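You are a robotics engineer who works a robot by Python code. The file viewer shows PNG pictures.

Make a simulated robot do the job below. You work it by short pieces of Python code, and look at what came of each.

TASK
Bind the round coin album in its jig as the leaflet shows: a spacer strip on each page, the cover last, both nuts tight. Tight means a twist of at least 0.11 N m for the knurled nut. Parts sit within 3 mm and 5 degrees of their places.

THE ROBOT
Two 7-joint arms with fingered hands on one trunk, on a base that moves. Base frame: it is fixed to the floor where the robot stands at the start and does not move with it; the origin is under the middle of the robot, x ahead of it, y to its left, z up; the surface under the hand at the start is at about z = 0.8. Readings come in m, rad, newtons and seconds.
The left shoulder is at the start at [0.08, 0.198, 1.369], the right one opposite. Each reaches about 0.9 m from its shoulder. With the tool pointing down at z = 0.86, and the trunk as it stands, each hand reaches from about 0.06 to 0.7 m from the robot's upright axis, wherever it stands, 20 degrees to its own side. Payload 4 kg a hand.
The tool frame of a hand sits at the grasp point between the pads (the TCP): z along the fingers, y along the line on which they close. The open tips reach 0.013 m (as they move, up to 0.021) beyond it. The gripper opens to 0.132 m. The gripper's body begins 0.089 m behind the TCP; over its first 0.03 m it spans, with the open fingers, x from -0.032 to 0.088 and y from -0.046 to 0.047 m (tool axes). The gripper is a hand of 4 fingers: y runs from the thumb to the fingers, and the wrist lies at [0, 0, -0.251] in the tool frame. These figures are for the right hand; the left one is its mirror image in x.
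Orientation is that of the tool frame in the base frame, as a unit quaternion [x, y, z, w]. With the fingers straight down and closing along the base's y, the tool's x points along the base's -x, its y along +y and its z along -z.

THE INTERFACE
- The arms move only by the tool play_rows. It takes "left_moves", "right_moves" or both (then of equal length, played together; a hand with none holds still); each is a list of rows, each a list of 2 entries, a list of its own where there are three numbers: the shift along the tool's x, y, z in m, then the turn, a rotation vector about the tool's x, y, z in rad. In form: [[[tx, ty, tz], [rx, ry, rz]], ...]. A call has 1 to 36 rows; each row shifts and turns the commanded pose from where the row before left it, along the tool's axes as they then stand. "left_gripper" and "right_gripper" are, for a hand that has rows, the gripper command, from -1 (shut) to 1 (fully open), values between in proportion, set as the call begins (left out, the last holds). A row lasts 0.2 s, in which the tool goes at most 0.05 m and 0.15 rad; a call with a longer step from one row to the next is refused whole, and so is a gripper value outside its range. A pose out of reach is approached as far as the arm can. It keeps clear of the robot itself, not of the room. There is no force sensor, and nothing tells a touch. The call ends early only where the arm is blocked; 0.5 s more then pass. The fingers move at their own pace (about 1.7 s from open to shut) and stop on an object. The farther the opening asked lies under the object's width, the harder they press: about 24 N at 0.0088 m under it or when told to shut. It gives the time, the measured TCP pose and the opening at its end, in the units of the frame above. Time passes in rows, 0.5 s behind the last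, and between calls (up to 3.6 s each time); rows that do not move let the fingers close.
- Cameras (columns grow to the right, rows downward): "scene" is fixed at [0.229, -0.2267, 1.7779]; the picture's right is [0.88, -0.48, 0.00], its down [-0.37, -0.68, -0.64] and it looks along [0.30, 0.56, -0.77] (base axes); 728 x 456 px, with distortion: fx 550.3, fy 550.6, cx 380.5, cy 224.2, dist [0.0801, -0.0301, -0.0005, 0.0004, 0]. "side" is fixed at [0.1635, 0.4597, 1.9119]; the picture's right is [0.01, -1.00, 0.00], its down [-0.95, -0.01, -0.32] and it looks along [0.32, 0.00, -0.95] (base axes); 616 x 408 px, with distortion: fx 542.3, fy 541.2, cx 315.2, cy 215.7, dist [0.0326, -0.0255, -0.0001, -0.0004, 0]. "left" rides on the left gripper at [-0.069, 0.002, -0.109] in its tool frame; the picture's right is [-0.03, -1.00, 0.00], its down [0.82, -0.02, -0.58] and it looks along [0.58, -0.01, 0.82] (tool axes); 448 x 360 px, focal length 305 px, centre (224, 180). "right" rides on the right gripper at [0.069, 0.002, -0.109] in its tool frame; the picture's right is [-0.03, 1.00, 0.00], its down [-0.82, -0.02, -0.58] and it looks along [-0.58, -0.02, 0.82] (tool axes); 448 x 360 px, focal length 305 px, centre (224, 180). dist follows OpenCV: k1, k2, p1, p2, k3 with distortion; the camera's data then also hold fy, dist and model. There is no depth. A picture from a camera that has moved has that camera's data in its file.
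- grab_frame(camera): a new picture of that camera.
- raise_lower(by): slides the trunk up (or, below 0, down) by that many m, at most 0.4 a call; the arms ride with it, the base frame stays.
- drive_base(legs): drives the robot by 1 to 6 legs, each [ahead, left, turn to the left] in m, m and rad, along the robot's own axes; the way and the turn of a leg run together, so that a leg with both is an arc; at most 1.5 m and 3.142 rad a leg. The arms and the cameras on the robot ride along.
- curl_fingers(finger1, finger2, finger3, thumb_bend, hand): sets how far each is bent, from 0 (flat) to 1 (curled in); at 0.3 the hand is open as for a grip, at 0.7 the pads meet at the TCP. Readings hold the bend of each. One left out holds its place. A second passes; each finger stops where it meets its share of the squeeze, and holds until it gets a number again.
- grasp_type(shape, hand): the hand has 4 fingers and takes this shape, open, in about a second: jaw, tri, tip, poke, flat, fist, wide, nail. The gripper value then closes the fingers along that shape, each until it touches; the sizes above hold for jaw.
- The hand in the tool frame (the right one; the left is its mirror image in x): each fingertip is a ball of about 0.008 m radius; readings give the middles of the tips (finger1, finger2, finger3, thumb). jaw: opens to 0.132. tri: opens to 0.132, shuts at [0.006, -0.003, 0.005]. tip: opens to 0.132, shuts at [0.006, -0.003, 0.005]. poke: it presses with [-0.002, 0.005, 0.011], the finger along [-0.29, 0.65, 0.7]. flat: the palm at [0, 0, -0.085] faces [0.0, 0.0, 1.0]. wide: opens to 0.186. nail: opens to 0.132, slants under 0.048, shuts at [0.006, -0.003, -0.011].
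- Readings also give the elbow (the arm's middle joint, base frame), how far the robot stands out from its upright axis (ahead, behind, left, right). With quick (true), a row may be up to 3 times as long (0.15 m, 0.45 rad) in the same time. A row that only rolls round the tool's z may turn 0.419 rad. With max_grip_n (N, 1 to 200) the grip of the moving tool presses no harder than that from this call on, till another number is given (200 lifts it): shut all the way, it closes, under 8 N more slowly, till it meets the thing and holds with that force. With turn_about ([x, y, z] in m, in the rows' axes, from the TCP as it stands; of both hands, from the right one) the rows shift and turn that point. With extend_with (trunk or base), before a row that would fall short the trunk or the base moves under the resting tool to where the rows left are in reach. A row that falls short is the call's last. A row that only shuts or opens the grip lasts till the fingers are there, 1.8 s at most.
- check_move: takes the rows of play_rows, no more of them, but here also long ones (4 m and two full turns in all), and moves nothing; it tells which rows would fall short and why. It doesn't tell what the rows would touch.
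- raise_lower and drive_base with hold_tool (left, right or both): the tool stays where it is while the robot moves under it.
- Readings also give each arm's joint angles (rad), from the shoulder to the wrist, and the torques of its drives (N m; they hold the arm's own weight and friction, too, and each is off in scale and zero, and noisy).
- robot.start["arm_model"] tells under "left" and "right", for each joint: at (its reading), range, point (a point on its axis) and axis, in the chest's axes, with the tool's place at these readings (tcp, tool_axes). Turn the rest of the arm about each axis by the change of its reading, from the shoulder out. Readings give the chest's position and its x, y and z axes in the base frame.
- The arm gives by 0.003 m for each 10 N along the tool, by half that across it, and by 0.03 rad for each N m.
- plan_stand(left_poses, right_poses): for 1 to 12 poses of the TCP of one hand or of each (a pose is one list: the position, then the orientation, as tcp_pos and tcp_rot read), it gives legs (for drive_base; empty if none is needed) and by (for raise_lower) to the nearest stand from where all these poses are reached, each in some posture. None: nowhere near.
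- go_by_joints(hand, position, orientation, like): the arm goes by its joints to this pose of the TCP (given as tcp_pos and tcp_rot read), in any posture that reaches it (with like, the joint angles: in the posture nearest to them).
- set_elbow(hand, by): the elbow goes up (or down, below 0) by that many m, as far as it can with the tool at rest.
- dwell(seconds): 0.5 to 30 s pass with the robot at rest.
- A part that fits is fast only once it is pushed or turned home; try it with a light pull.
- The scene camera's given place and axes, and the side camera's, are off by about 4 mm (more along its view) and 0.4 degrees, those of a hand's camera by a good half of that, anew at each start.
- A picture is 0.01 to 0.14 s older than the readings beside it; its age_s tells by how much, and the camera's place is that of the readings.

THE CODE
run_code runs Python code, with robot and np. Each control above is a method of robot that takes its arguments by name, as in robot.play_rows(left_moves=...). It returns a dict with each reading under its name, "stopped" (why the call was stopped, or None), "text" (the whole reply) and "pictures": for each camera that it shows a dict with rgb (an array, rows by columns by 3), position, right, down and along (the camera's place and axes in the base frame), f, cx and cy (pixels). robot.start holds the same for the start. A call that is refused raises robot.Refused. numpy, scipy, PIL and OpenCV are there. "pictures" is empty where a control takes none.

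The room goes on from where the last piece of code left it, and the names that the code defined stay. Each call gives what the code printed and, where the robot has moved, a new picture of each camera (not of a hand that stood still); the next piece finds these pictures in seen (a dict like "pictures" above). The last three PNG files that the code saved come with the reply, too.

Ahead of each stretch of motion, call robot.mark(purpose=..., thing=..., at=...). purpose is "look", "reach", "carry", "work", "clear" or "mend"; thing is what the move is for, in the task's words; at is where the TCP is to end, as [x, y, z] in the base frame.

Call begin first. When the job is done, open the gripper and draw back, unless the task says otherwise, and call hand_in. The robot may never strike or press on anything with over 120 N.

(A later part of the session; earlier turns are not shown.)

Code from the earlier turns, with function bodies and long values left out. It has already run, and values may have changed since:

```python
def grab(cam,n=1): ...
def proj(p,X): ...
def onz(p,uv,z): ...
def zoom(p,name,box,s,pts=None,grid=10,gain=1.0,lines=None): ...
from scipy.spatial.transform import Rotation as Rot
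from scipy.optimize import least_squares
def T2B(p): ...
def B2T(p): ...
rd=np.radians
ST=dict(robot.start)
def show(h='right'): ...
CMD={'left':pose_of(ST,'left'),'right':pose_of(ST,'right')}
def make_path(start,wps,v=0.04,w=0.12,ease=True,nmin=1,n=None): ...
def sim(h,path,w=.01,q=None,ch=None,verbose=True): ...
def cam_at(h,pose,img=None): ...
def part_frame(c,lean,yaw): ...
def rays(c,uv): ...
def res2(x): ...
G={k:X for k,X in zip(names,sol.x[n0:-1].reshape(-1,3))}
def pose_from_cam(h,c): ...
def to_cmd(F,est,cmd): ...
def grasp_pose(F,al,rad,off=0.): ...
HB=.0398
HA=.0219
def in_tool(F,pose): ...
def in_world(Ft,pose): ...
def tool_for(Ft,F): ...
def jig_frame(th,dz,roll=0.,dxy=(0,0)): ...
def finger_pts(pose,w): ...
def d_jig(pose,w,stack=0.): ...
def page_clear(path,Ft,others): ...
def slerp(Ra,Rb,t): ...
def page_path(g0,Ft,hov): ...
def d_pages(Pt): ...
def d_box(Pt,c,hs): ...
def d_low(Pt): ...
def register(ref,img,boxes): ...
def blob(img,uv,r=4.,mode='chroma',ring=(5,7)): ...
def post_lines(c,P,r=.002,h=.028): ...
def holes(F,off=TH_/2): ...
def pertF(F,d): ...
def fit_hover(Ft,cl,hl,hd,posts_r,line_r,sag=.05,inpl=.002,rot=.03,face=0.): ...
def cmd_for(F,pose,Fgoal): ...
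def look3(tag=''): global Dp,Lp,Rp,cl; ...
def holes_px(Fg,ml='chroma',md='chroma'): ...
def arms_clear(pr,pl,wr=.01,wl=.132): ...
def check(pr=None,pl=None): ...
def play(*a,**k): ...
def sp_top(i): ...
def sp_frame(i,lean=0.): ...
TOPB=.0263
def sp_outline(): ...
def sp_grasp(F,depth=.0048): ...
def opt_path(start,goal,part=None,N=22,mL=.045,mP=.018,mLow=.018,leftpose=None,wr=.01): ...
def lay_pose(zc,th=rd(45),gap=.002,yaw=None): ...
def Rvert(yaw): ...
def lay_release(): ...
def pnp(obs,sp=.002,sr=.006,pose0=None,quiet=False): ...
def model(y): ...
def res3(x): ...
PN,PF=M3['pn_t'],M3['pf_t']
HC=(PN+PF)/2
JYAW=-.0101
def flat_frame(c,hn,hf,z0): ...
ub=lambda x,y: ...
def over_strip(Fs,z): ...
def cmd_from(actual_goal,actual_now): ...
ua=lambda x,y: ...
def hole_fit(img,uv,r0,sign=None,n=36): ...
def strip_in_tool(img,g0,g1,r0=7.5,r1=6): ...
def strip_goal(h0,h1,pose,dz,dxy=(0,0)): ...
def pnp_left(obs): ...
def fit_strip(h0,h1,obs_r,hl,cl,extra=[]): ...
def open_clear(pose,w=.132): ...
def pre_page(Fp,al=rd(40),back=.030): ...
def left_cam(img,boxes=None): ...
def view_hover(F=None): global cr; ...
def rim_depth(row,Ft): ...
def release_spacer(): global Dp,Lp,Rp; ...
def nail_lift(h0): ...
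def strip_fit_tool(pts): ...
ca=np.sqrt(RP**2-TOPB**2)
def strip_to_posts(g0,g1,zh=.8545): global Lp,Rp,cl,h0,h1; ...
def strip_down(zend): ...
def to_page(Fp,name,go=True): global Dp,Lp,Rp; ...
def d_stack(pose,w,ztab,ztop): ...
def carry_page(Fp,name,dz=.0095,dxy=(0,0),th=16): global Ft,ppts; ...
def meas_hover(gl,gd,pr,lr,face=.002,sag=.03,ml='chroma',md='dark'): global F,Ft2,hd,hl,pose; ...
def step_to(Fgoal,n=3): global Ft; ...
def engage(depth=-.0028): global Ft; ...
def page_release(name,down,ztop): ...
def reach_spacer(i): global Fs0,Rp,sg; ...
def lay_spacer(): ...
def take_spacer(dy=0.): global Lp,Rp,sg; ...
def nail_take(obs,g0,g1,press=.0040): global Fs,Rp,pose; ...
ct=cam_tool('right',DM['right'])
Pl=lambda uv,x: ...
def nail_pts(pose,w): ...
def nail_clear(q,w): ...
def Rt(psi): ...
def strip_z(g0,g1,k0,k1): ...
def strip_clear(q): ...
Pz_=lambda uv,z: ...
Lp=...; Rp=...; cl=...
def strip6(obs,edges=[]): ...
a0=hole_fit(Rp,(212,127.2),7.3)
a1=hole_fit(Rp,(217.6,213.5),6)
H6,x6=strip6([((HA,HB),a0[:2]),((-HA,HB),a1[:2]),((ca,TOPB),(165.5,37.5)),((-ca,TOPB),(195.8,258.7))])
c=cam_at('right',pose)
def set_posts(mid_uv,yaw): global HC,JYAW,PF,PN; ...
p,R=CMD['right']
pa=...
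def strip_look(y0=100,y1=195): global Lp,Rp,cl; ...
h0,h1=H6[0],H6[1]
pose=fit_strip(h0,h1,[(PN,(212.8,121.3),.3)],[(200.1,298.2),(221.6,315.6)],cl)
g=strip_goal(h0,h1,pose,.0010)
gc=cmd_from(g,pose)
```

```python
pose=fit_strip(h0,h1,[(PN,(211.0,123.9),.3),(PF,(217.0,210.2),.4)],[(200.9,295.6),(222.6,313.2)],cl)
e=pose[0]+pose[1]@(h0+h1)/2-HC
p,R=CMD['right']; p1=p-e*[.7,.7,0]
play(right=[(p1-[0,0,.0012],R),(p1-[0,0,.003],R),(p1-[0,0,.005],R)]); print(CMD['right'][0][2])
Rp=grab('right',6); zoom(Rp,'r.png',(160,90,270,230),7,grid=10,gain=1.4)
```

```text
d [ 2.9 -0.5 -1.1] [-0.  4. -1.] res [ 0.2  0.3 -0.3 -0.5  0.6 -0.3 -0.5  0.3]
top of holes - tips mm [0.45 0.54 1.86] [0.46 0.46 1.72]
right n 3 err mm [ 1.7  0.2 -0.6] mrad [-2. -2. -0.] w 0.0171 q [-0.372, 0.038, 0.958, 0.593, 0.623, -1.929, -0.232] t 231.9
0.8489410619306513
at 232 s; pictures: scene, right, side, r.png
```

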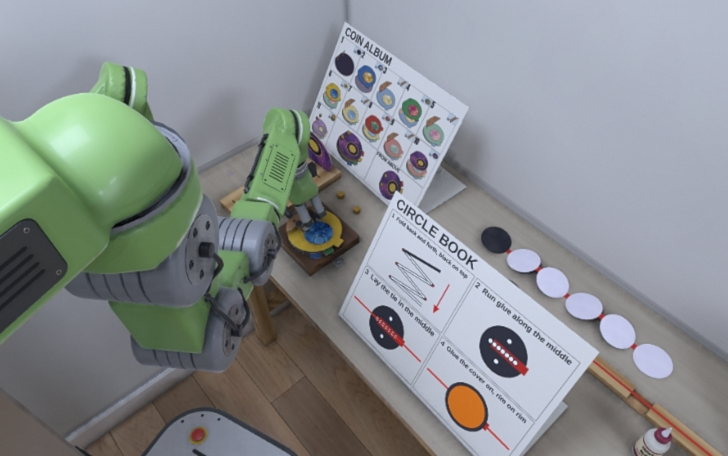

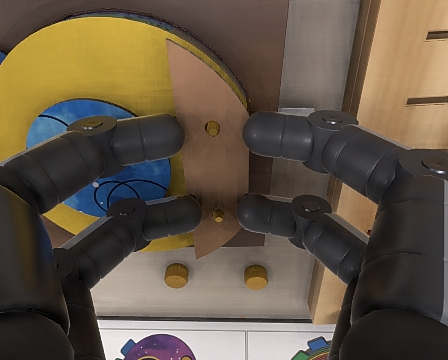

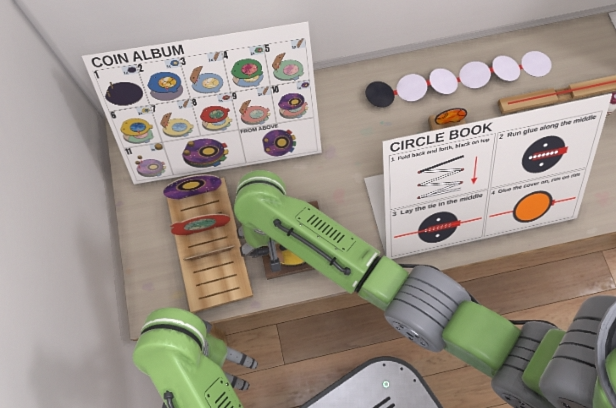

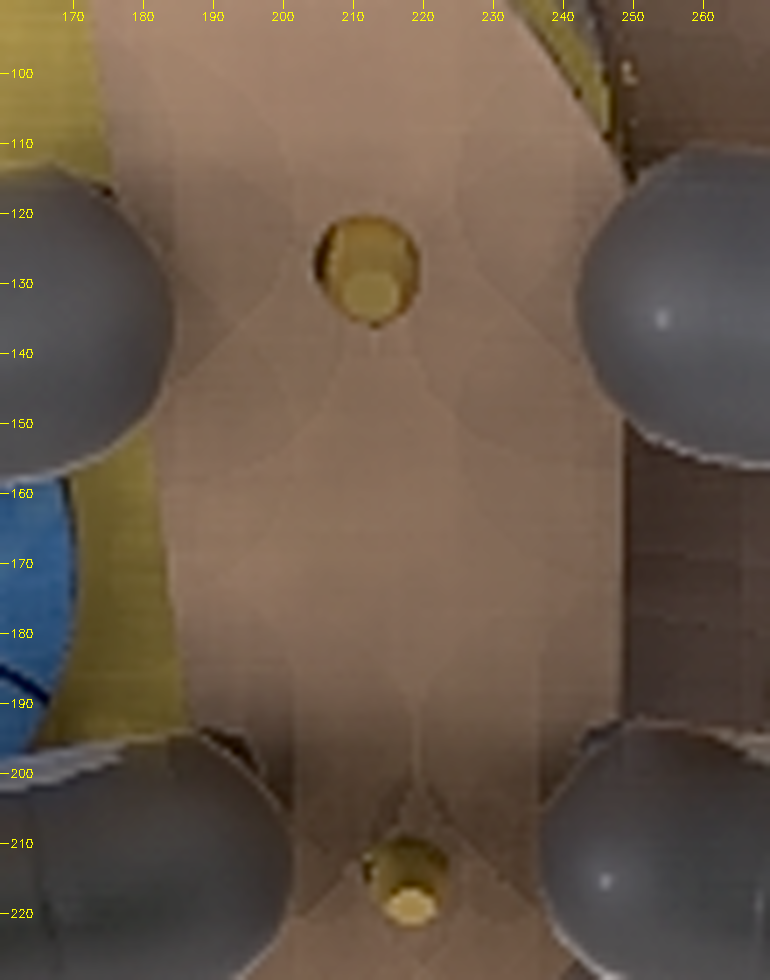

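```python
def strip_down(zend,dv=0.):
    p,R=CMD['right']; p1=p+T2B([0,dv,0]); d=p[2]-zend
    play(right=[(p1-[0,0,k],R) for k in(d*.2,d*.55,d-.0015,d)])
strip_down(.8379,.0002)
Rp=grab('right',4); zoom(Rp,'r0.png',(100,0,340,270),3,grid=20,gain=1.3)
Fr=part_frame([.644,.5552,.866],rd(3),rd(2.5))
to_page(Fr,'red page')
```

```text
right n 4 err mm [2.1 1.  1.2] mrad [-2. -2. -0.] w 0.0171 q [-0.372, 0.052, 0.927, 0.588, 0.606, -1.895, -0.248] t 232.9
short [-0.0511 -0.0118  0.0001 -0.1053 -0.1468] min [0.096 0.032 0.016 0.145 0.172]
16 [0.019 0.023 0.025 0.026 0.027 0.028 0.03  0.032 0.037 0.045 0.036 0.029 0.025 0.024 0.025 0.023]
every row is in reach
right rows 23 ik err 0.0002 leaflet clr 0.088 q end [-0.14  0.1   0.76  0.92  1.13 -1.71 -2.18] qmin [-0.38 -0.05  0.76  0.58  0.6  -2.01 -2.18] qmax [-0.14  0.1   1.03  0.92  1.13 -1.71 -0.19]
arm to arm 0.145 left q [-0.03 -0.9   1.53  1.28  2.18  2.47 -0.29]
split 1
right n 9 err mm [ 1.4  0.4 -0.9] mrad [3. 2. 1.] w 0.0316 q [-0.356, -0.017, 1.047, 0.667, 0.677, -1.977, -0.375] t 236.0
right n 14 err mm [ 0.9  0.1 -0.2] mrad [ 3. -4. -3.] w 0.0076 q [-0.131, 0.072, 0.791, 0.901, 1.131, -1.695, -2.204] t 240.3
right t 240.3 tcp [0.6437 0.4894 0.9441] z [ 0.017  0.647 -0.763] x [ 0.067 -0.762 -0.644] w 0.0076 q [-0.131, 0.072, 0.791, 0.901, 1.131, -1.695, -2.204]
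5 [ 67  61  60  59  62  60  52  94  87  85  85  82  90 112 110 111 112 116 120 120 122 122]
40 [ 69  67  66  63  63  62  59  62 123 110 108 109 102  88 117 116 118 117 115 116 119 119]
70 [ 68  67  67  67  65  66  65  62  75 127 117 115 121  98  45  51  42 109 117 115 114 113]
90 [148 149 147 149 148 150 150 151 156 130  97 101 100 110  71  76  73  63 166 149 149 149]
135 [139 140 139 139 140 140 140 140 140 140 142 134 132 133 137 115 107 108 101 151 144 143]
155 [140 141 141 140 140 139 139 140 141 140 140 137 152 152 151 155 139 139 140 141 141 141]
168 [141 141 141 141 140 139 140 141 142 141 140 140 138 152 149 149 146 137 140 140 142 141]
at 240 s; pictures: scene, right, side, r0.png, r.png, l.png
```

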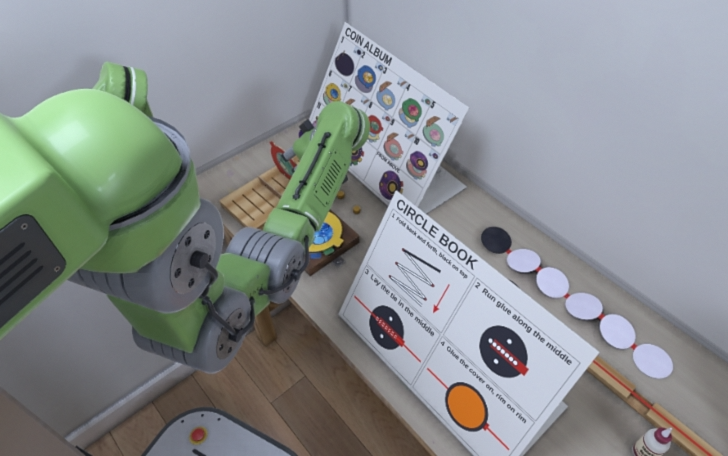

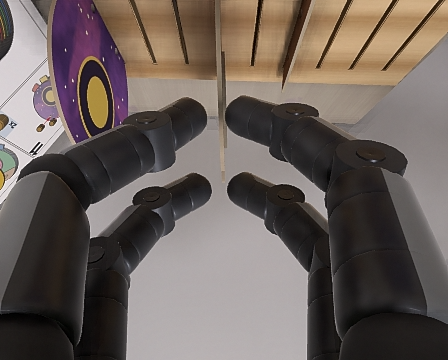

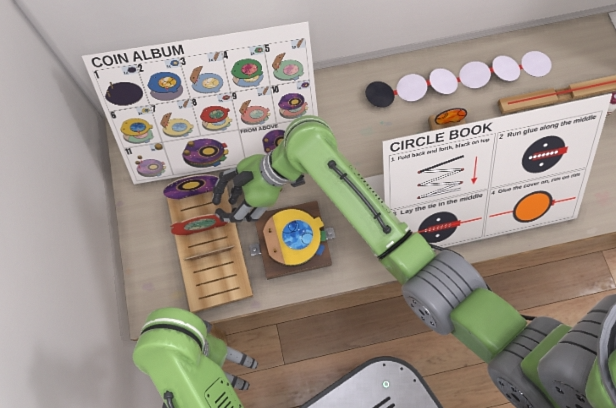

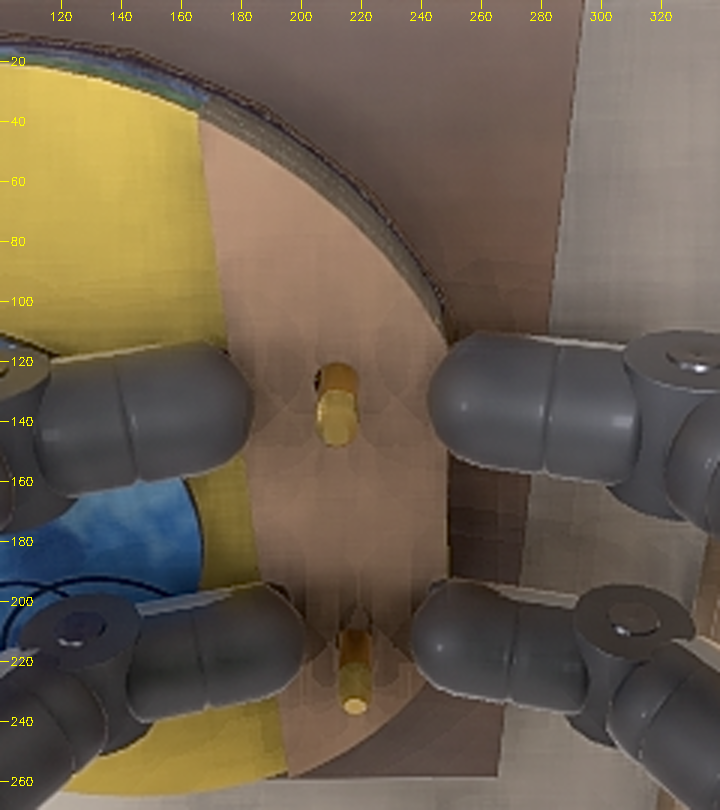

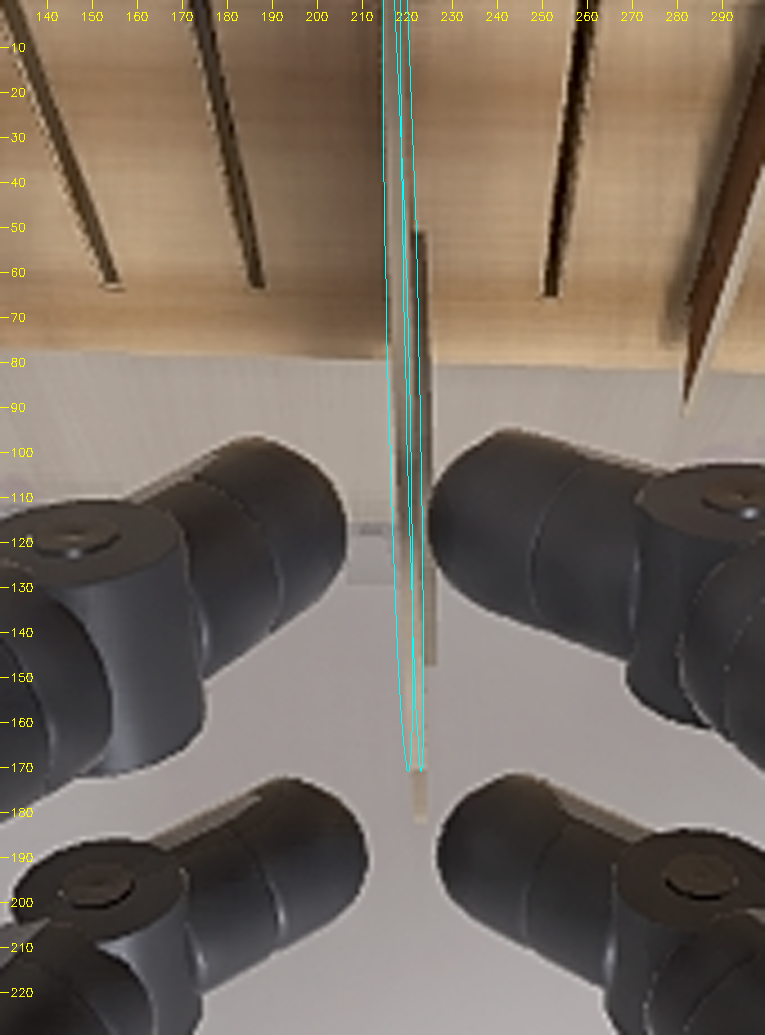

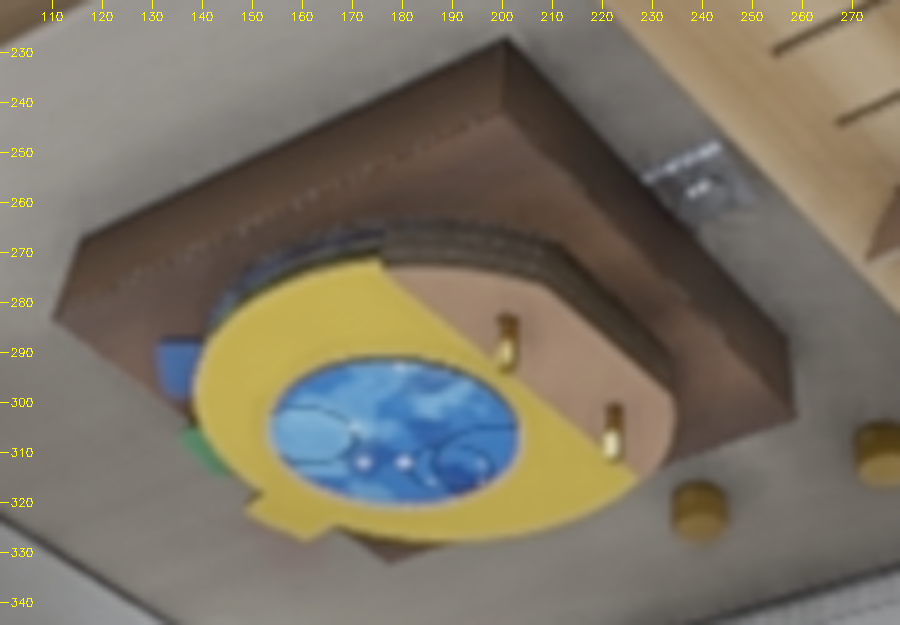

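```python
def take_page(Fp,key,name,dn,dxy,th):
    global Rp
    Fp=(Fp[0]+Fp[1][:,1]*dn,Fp[1]); gp=grasp_pose(Fp,rd(40),.0553,0)
    play(right=make_path(CMD['right'],[gp],v=.013))
    play(right=[gp]*3,rg=-1,max_grip_n=16)
    Rp=grab('right',4); zoom(Rp,'r0.png',(100,0,350,230),3.5,grid=20,gain=1.3)
    path=carry_page(Fp,key,dxy=dxy,th=th); m=arms_clear(path,[CMD['left']]); print(len(path),ST['right_grip_width'])
    if check(path) and m[0]>.04 and m[1]>.03 and ST['right_grip_width']<.004:
        robot.mark(purpose='carry',thing=name,at=path[-1][0].tolist())
        play(right=path); show(); look3(); view_hover(); A=Rp['avg']
        for v in(10,70,205): print(v,np.round(A[v-1:v+2,205:226].mean((0,2))).astype(int))
take_page(Fr,'red','red page',.0005,(0,.0003),16.5)
```

```text
right n 5 err mm [ 0.7 -0.3  0.9] mrad [ 5. -3. -2.] w 0.0076 q [-0.183, 0.164, 0.677, 0.805, 1.061, -1.529, -2.299] t 241.9
right n 3 err mm [ 0.6 -0.4  0.9] mrad [ 5. -2. -5.] w 0.0002 q [-0.183, 0.164, 0.677, 0.805, 1.061, -1.529, -2.297] t 243.2
short [-0.0027 -0.0433  0.0001 -0.1487  0.    ] min [0.048 0.061 0.013 0.189 0.015]
right rows 23 ik err 0.0002 leaflet clr 0.044 q end [ 0.1  -0.75  0.63  1.38  1.8  -0.7  -1.79] qmin [-0.19 -0.78  0.63  0.8   1.06 -1.66 -2.28] qmax [ 0.1   0.17  0.88  1.4   1.8  -0.7  -1.71]
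arm to arm 0.189 left q [-0.04 -0.88  1.49  1.29  2.2   2.44 -0.27]
23 0.0002
every row is in reach
right n 23 err mm [ 2.5 -0.8  0.8] mrad [ 5. -3.  2.] w 0.0002 q [0.11, -0.738, 0.597, 1.4, 1.812, -0.723, -1.785] t 248.0
right t 248.0 tcp [0.5537 0.3403 0.8886] z [ 0.626  0.747 -0.223] x [-0.78   0.603 -0.168] w 0.0002 q [0.11, -0.738, 0.597, 1.4, 1.812, -0.723, -1.785]
left reg [[0.65, -0.42, 0.22], [0.19, -0.08, 0.32], [0.3, -0.39, 0.72], [2.48, -0.46, 1.06]]
pred left [[200.9, 302.2], [222.7, 319.5]] side [[273.5, 247.0], [268.6, 226.9]] posts r [[199.7, 21.0], [206.9, 69.9]]
10 [128 131 141 159 100  86  91  91  90  90 111 120 132 125 133 107 124 140 138 126 127]
70 [179 150 137 136 117 107  94  98  97  96  95  98 120 111  71  65  66  81  75  79  84]
205 [ 49  49  49  48  51  51  57  70  78  86  90 101 110 109 101 109 110 109 105 111  65]
at 248 s; pictures: scene, right, side, r.png, l.png, d.png
```

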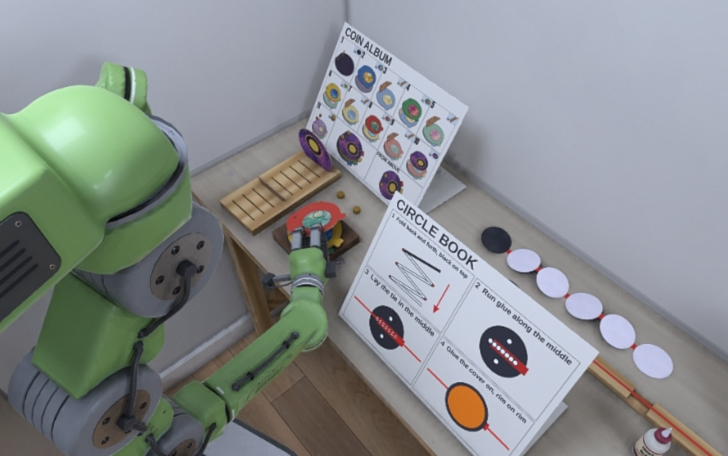

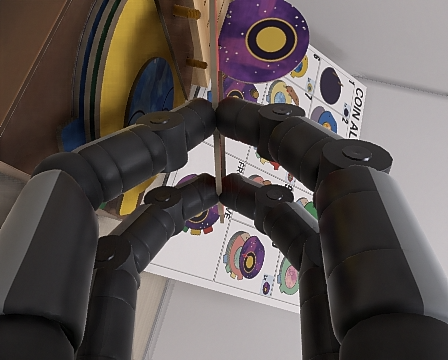

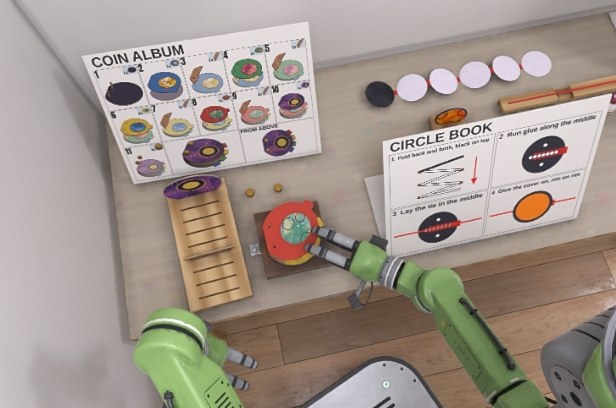

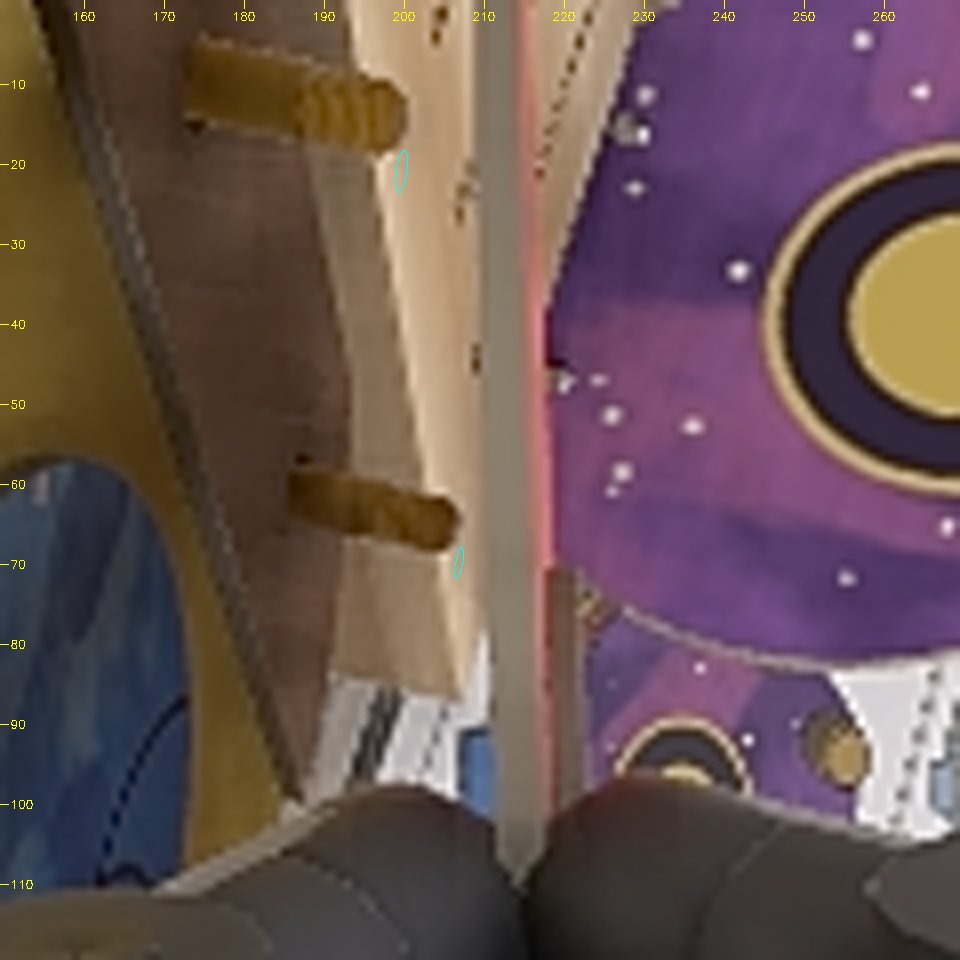

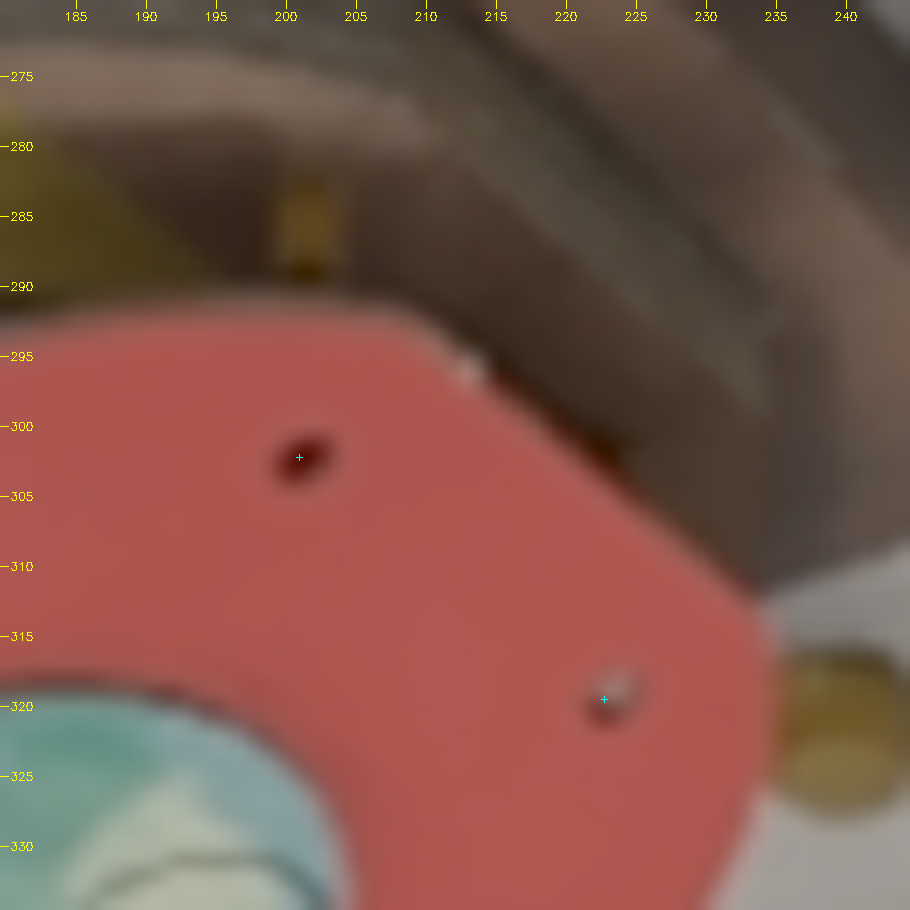

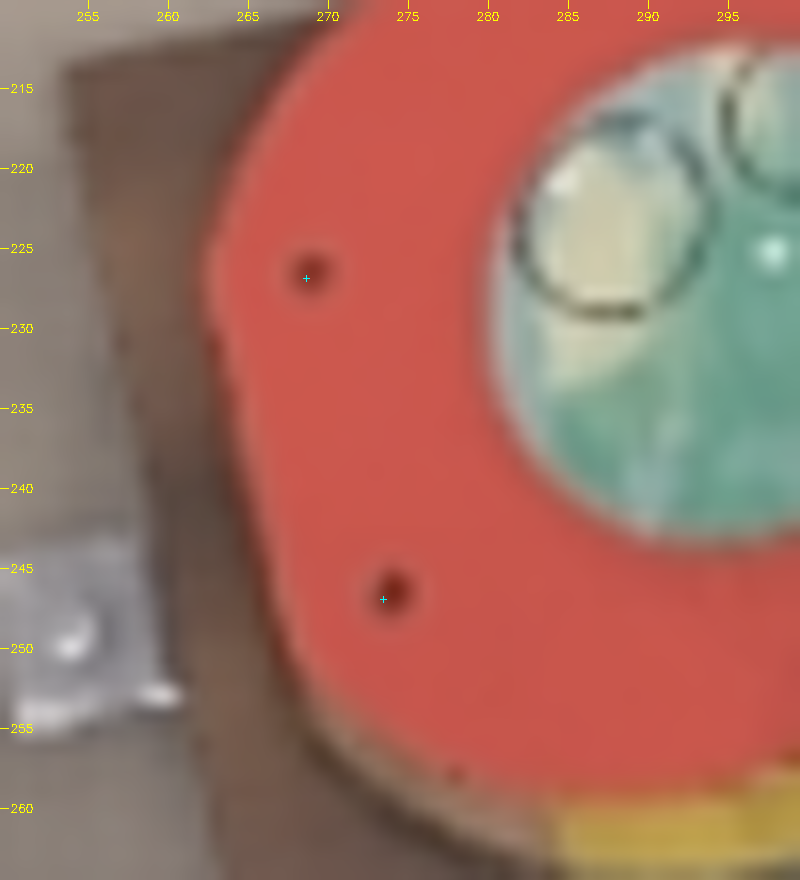

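```python
print(np.round(proj(cl,[PN-[0,0,.012],PF-[0,0,.015]]),1))
meas_hover([(201.3,302.4),(223,319.5)],[(274,246.6),(269,226.6)],[(200.2,14.8),(206.7,66)],[212,213.6,218.5],face=.003)
```

```text
[[201.7 284.9]
 [222.3 300.7]]
hl [array([201.3764, 302.4302]), array([223.4234, 319.3179])] hd [array([274.081 , 246.5991]), array([268.972 , 226.5935])]
fit [ 0.5 -0.2  0.5] [ 0.4  0.7 -0.3] tool [ 2.6 -1.4  0.1] [-0. -2.  1.] res [-1.3 -0.7 -1.4 -1.3 -1.2 -0.4 -1.4 -1.  -0.7  0.6  0.5 -0.5 -0.7  0.4 -0.2  0.7]
holes - tips mm [ 1.43 -0.58  8.89] [ 1.41 -0.03  8.01] tilt 17.0 roll 0.6
at 248 s; pictures: none, as the robot has not moved
```

```python
step_to(jig_frame(rd(17.6),.003,rd(1.2),(0,0)))
```

```text
step [-2.4  1.  -4.6]
right n 3 err mm [ 2.2 -0.6  0. ] mrad [ 4. -4.  4.] w 0.0002 q [0.086, -0.74, 0.59, 1.401, 1.805, -0.681, -1.805] t 249.1
left reg [[0.79, -0.46, 0.22], [0.21, -0.09, 0.31], [0.41, -0.44, 0.73], [3.69, -0.6, 1.08]]
pred left [[201.1, 297.1], [222.6, 314.3]] side [[273.8, 247.8], [269.0, 227.8]] posts r [[209.2, 25.8], [214.7, 72.9]]
at 249 s; pictures: scene, right, side, r.png, l.png, d.png
```

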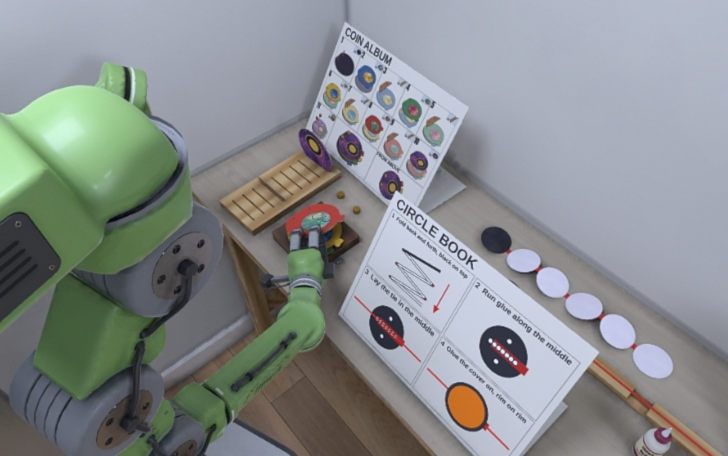

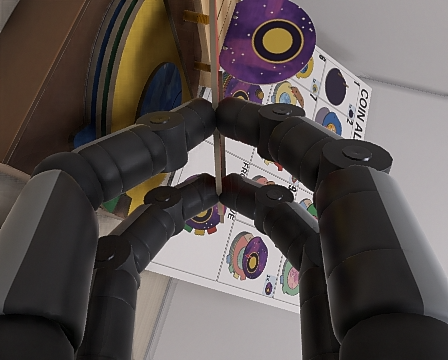

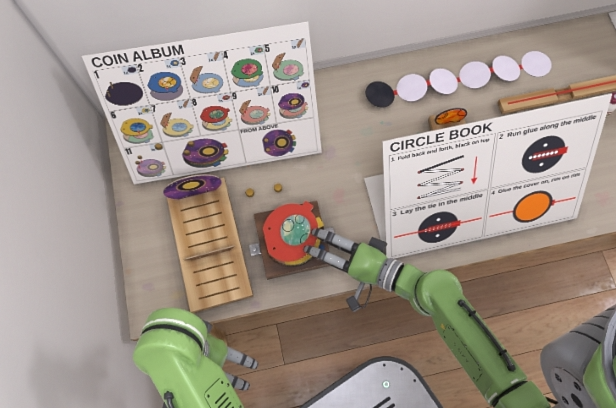

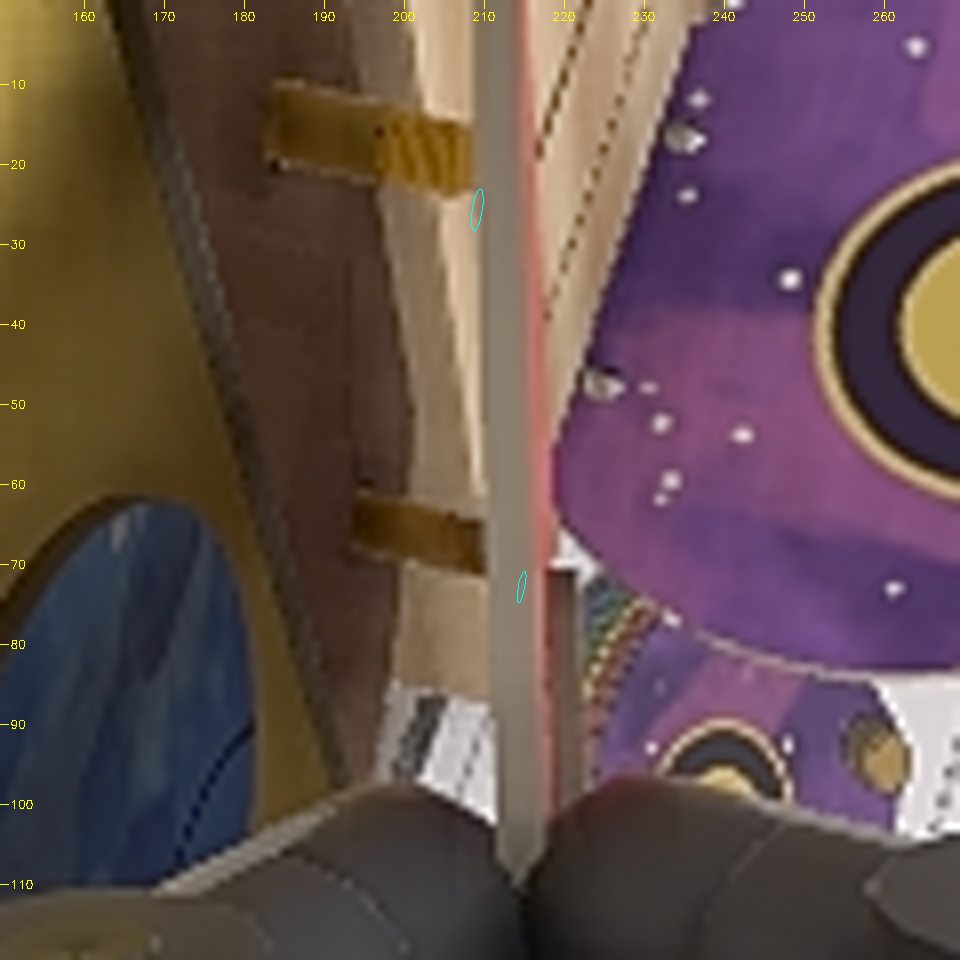

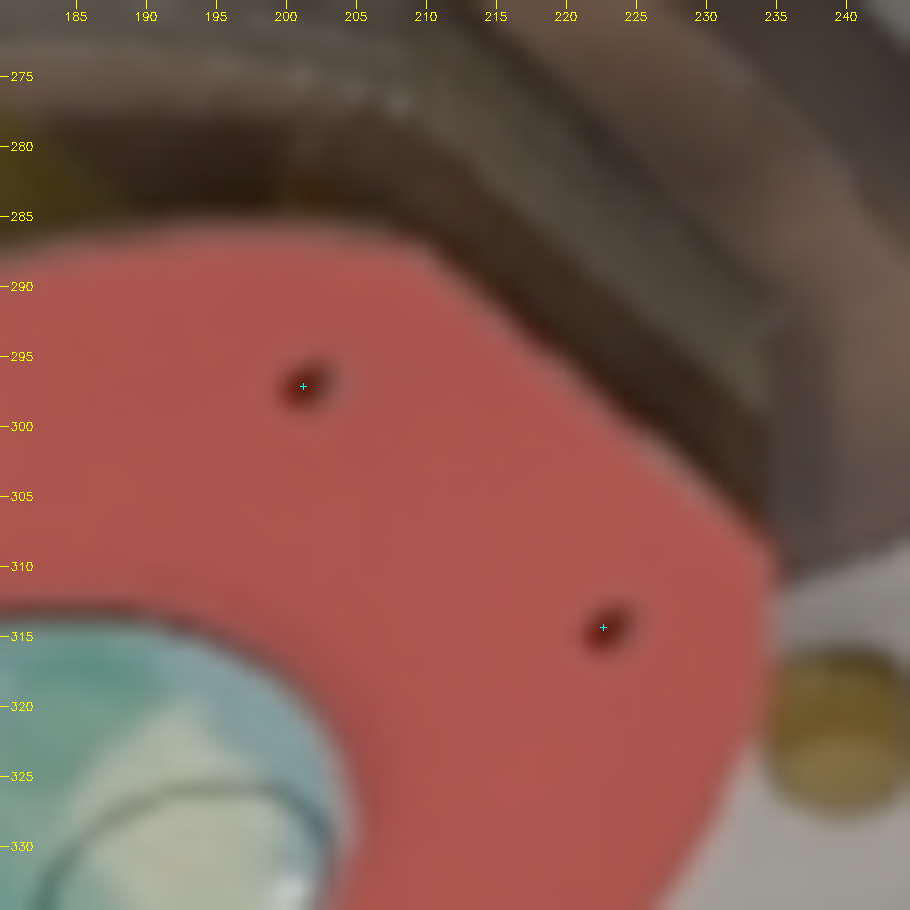

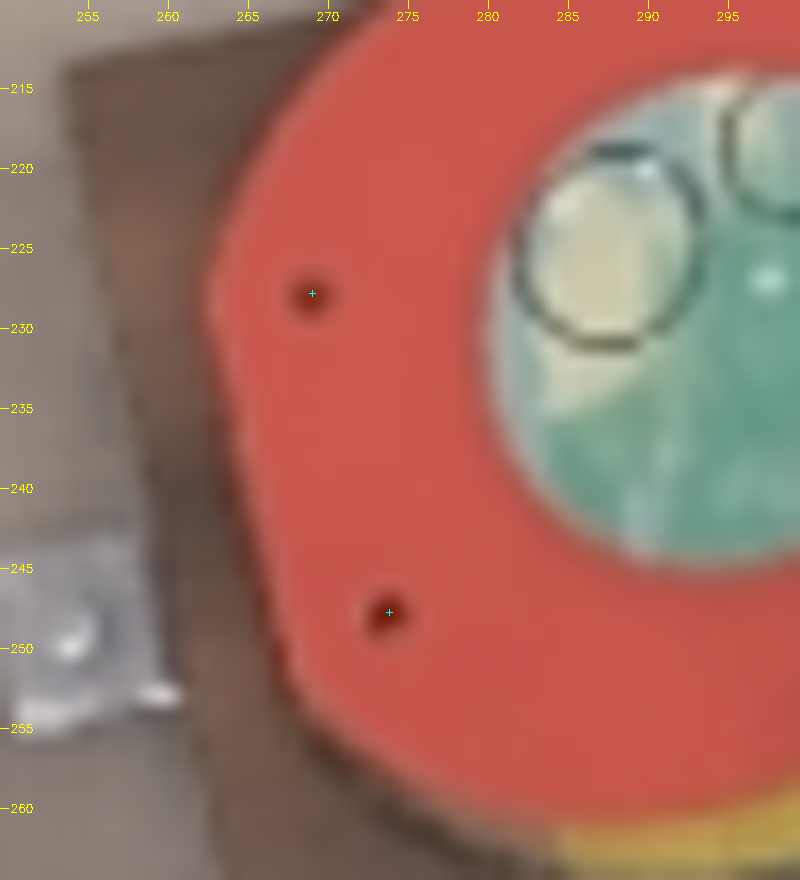

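```python
meas_hover([(201.4,297.2),(222.8,314.5)],[(273.7,247.9),(269,228)],[(210,20),(214.2,69.3)],[212,213.6,218.5],face=.003,sag=.02)
engage()
```

```text
hl [array([202.0357, 297.0045]), array([223.3647, 314.3719])] hd [array([273.6908, 247.9633]), array([268.9355, 228.0852])]
fit [ 0.4 -0.   0.5] [-0.1 -0.2  0. ] tool [ 2.5 -1.3  0. ] [-0. -4.  1.] res [-1.1 -0.5 -1.1 -0.7 -0.9 -0.6 -1.1 -1.3 -1.2  0.6  1.  -0.5 -0.7  0.5 -0.2  0.8]
holes - tips mm [0.14 0.75 3.33] [0.13 0.65 2.56] tilt 17.5 roll 0.7
e [0.0001 0.0007 0.0029]
right n 4 err mm [ 1.  -0.3 -0.1] mrad [ 4. -4.  4.] w 0.0003 q [0.087, -0.726, 0.571, 1.391, 1.826, -0.684, -1.831] t 250.0
left reg [[0.93, -0.52, 0.22], [0.17, -0.05, 0.32], [0.48, -0.81, 0.88], [1.36, -0.24, 1.09]]
pred left [[201.9, 292.7], [223.0, 310.1]] side [[273.9, 248.5], [269.2, 228.7]] posts r [[219.4, 27.4], [222.9, 74.3]]
at 250 s; pictures: scene, right, side, r.png, l.png, d.png
```

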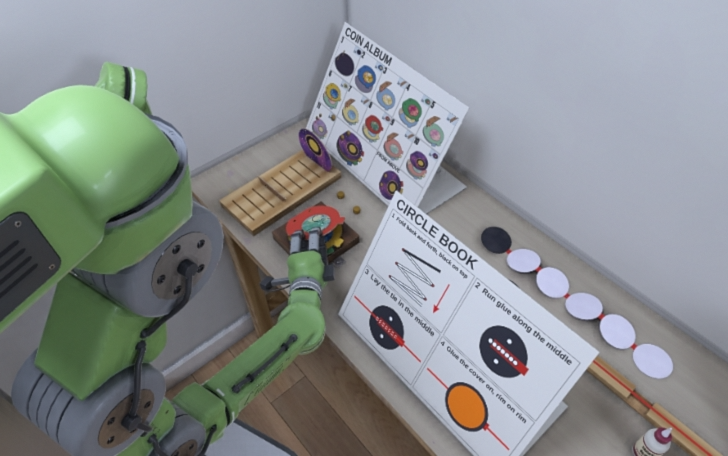

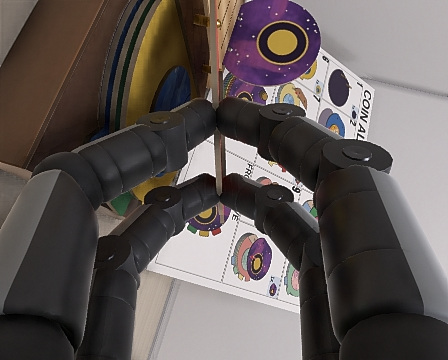

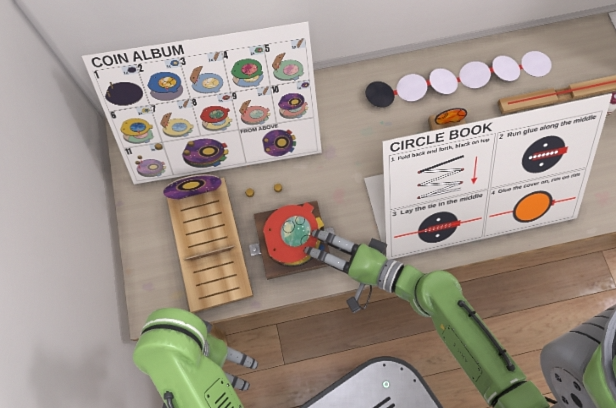

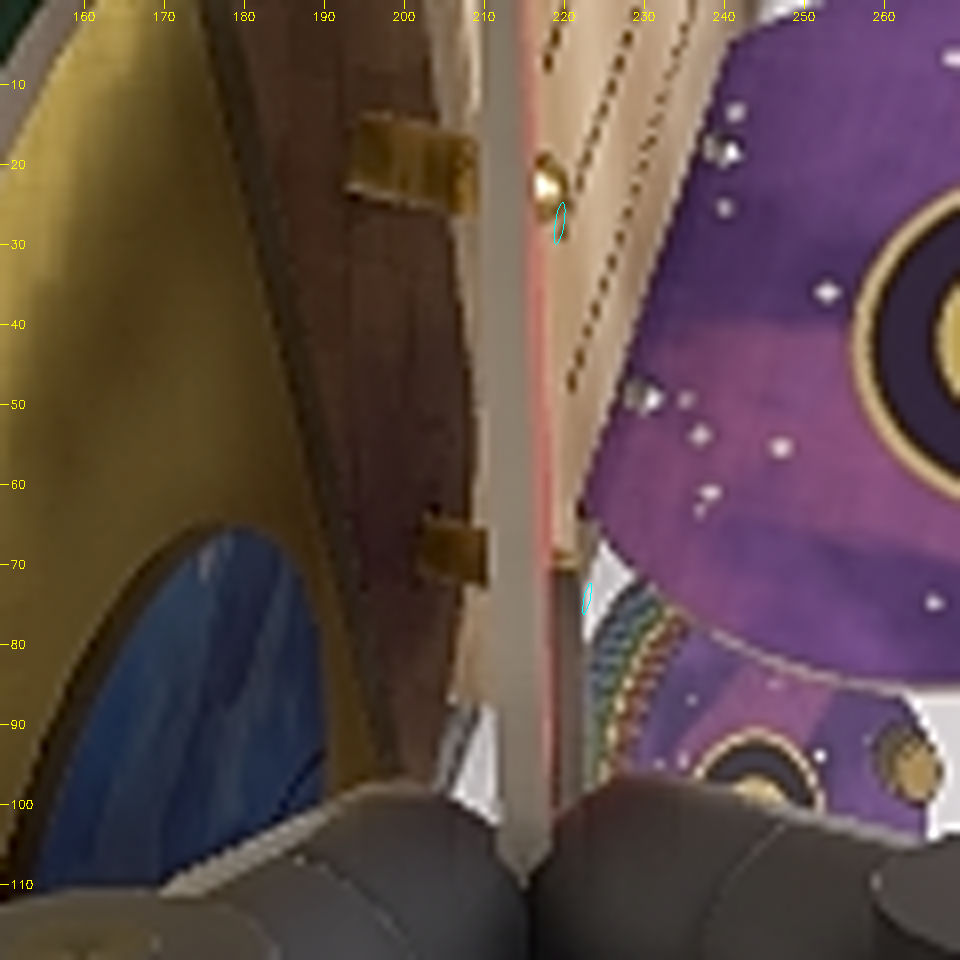

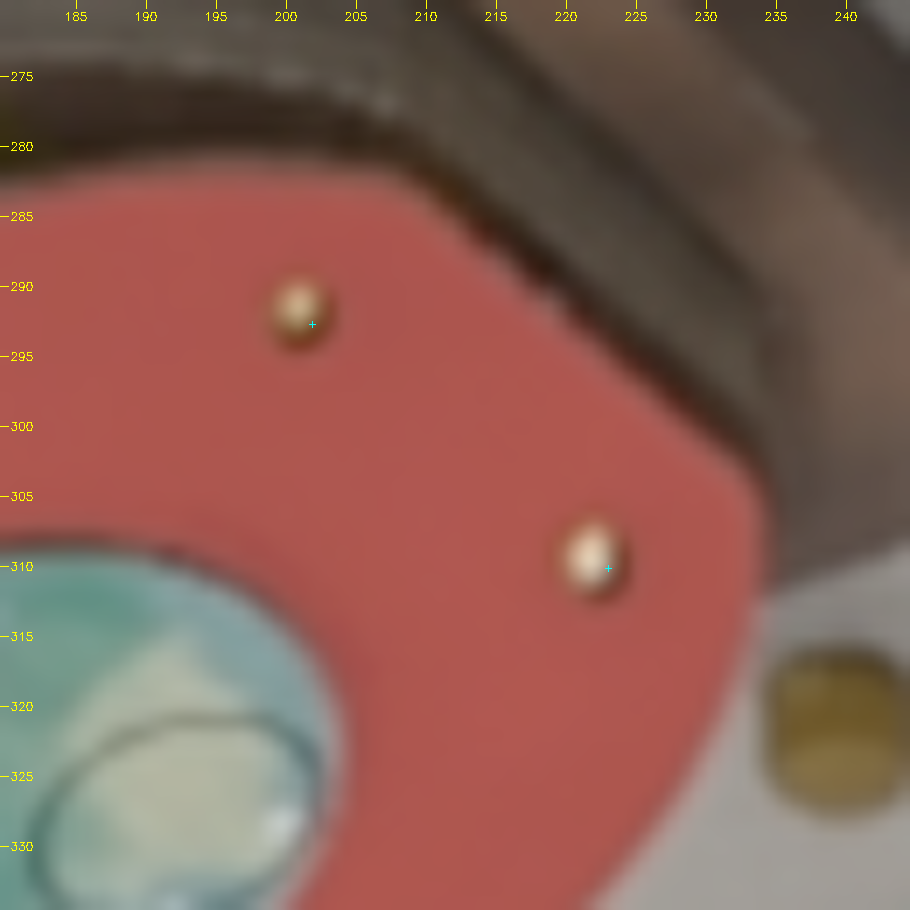

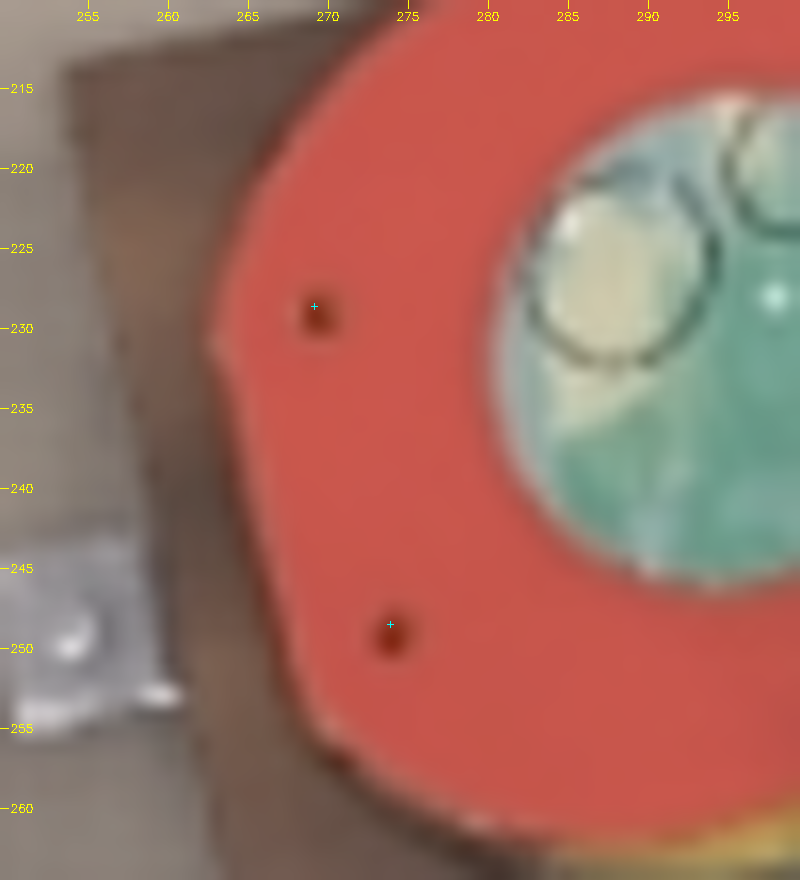

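```python
page_release('red page',.0025,.8368)
```

```text
[0.0061, 0.0049, 0.0049, 0.0049, 0.006, 0.0081, 0.0101, 0.0111, 0.0123]
right hand would fall short: row 8 (row 8: the arm would meet the robot's body; short by 0.005 m and 0.0 rad; the last pose is in reach with the trunk moved by 0.05 m; with extend_with the robot looks for a place from which the rows are in reach)
at 250 s; pictures: scene, side
```

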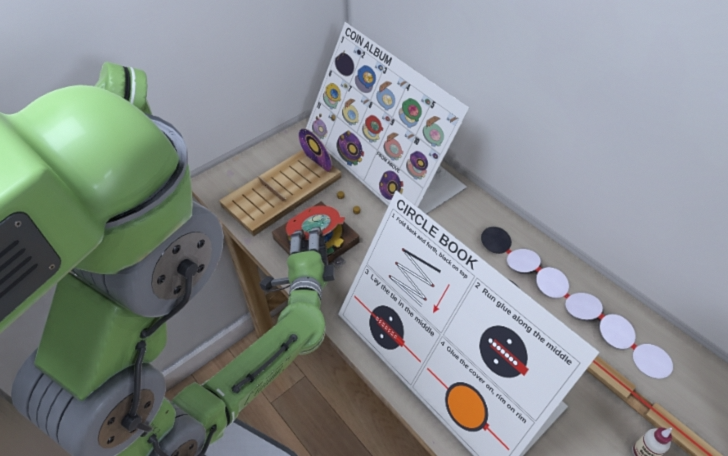

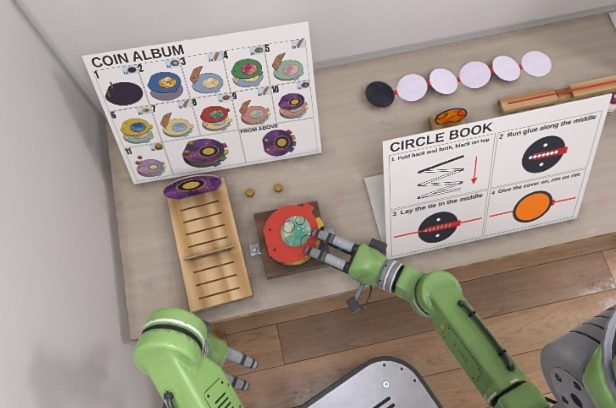

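```python
print(ST['right_elbow'],B2T(np.array(ST['right_elbow'])))
p,R=CMD['right']
for ang in(30,22,15):
    hz=T2B([np.sin(rd(ang)),np.cos(rd(ang)),0]); dn=[(p-[0,0,k],R) for k in(.0012,.0025)]; p2=dn[-1][0]; bk=[(p2,R)]*2+[(p2-hz*k,R) for k in(.003,.007,.012,.018,.024)]
    print(ang,[float(round(d_stack(q,.010,.8326,.8368),4)) for q in dn+bk]); check(dn+bk); sim('right',dn+bk)
```

```text
[0.0974, 0.1119, 1.069] [0.1216 0.085  1.069 ]
30 [0.0062, 0.0049, 0.0049, 0.0049, 0.0059, 0.0079, 0.0094, 0.0106, 0.0115]
right hand would fall short: row 8, 9 (row 8: the arm would meet the robot's body; short by 0.006 m and 0.0 rad; the last pose is in reach with the trunk moved by 0.05 m; with extend_with the robot looks for a place from which the rows are in reach)
right rows 9 ik err 0.0002 leaflet clr 0.035 q end [ 0.17 -0.77  0.57  1.41  1.83 -0.77 -1.82] qmin [ 0.06 -0.77  0.57  1.38  1.81 -0.77 -1.83] qmax [ 0.17 -0.72  0.57  1.41  1.83 -0.65 -1.82]
22 [0.0062, 0.0049, 0.0049, 0.0049, 0.0058, 0.0076, 0.009, 0.0103, 0.0109]
right hand would fall short: row 7, 8, 9 (row 7: the arm would meet the robot's body; short by 0.004 m and 0.0 rad; the last pose is in reach with the trunk moved by 0.05 m; with extend_with the robot looks for a place from which the rows are in reach)
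right rows 9 ik err 0.0002 leaflet clr 0.032 q end [ 0.18 -0.76  0.57  1.41  1.83 -0.78 -1.81] qmin [ 0.06 -0.76  0.57  1.38  1.81 -0.78 -1.83] qmax [ 0.18 -0.72  0.57  1.41  1.83 -0.65 -1.81]
15 [0.0062, 0.0049, 0.0049, 0.0049, 0.0057, 0.0074, 0.0088, 0.0099, 0.0108]
right hand would fall short: row 7, 8, 9 (row 7: the arm would meet the robot's body; short by 0.004 m and 0.0 rad; the last pose is in reach with the trunk moved by 0.05 m; with extend_with the robot looks for a place from which the rows are in reach)
right rows 9 ik err 0.0002 leaflet clr 0.030 q end [ 0.19 -0.75  0.57  1.4   1.82 -0.79 -1.81] qmin [ 0.06 -0.75  0.57  1.38  1.81 -0.79 -1.83] qmax [ 0.19 -0.72  0.57  1.4   1.82 -0.65 -1.81]
at 250 s; pictures: scene, side
```

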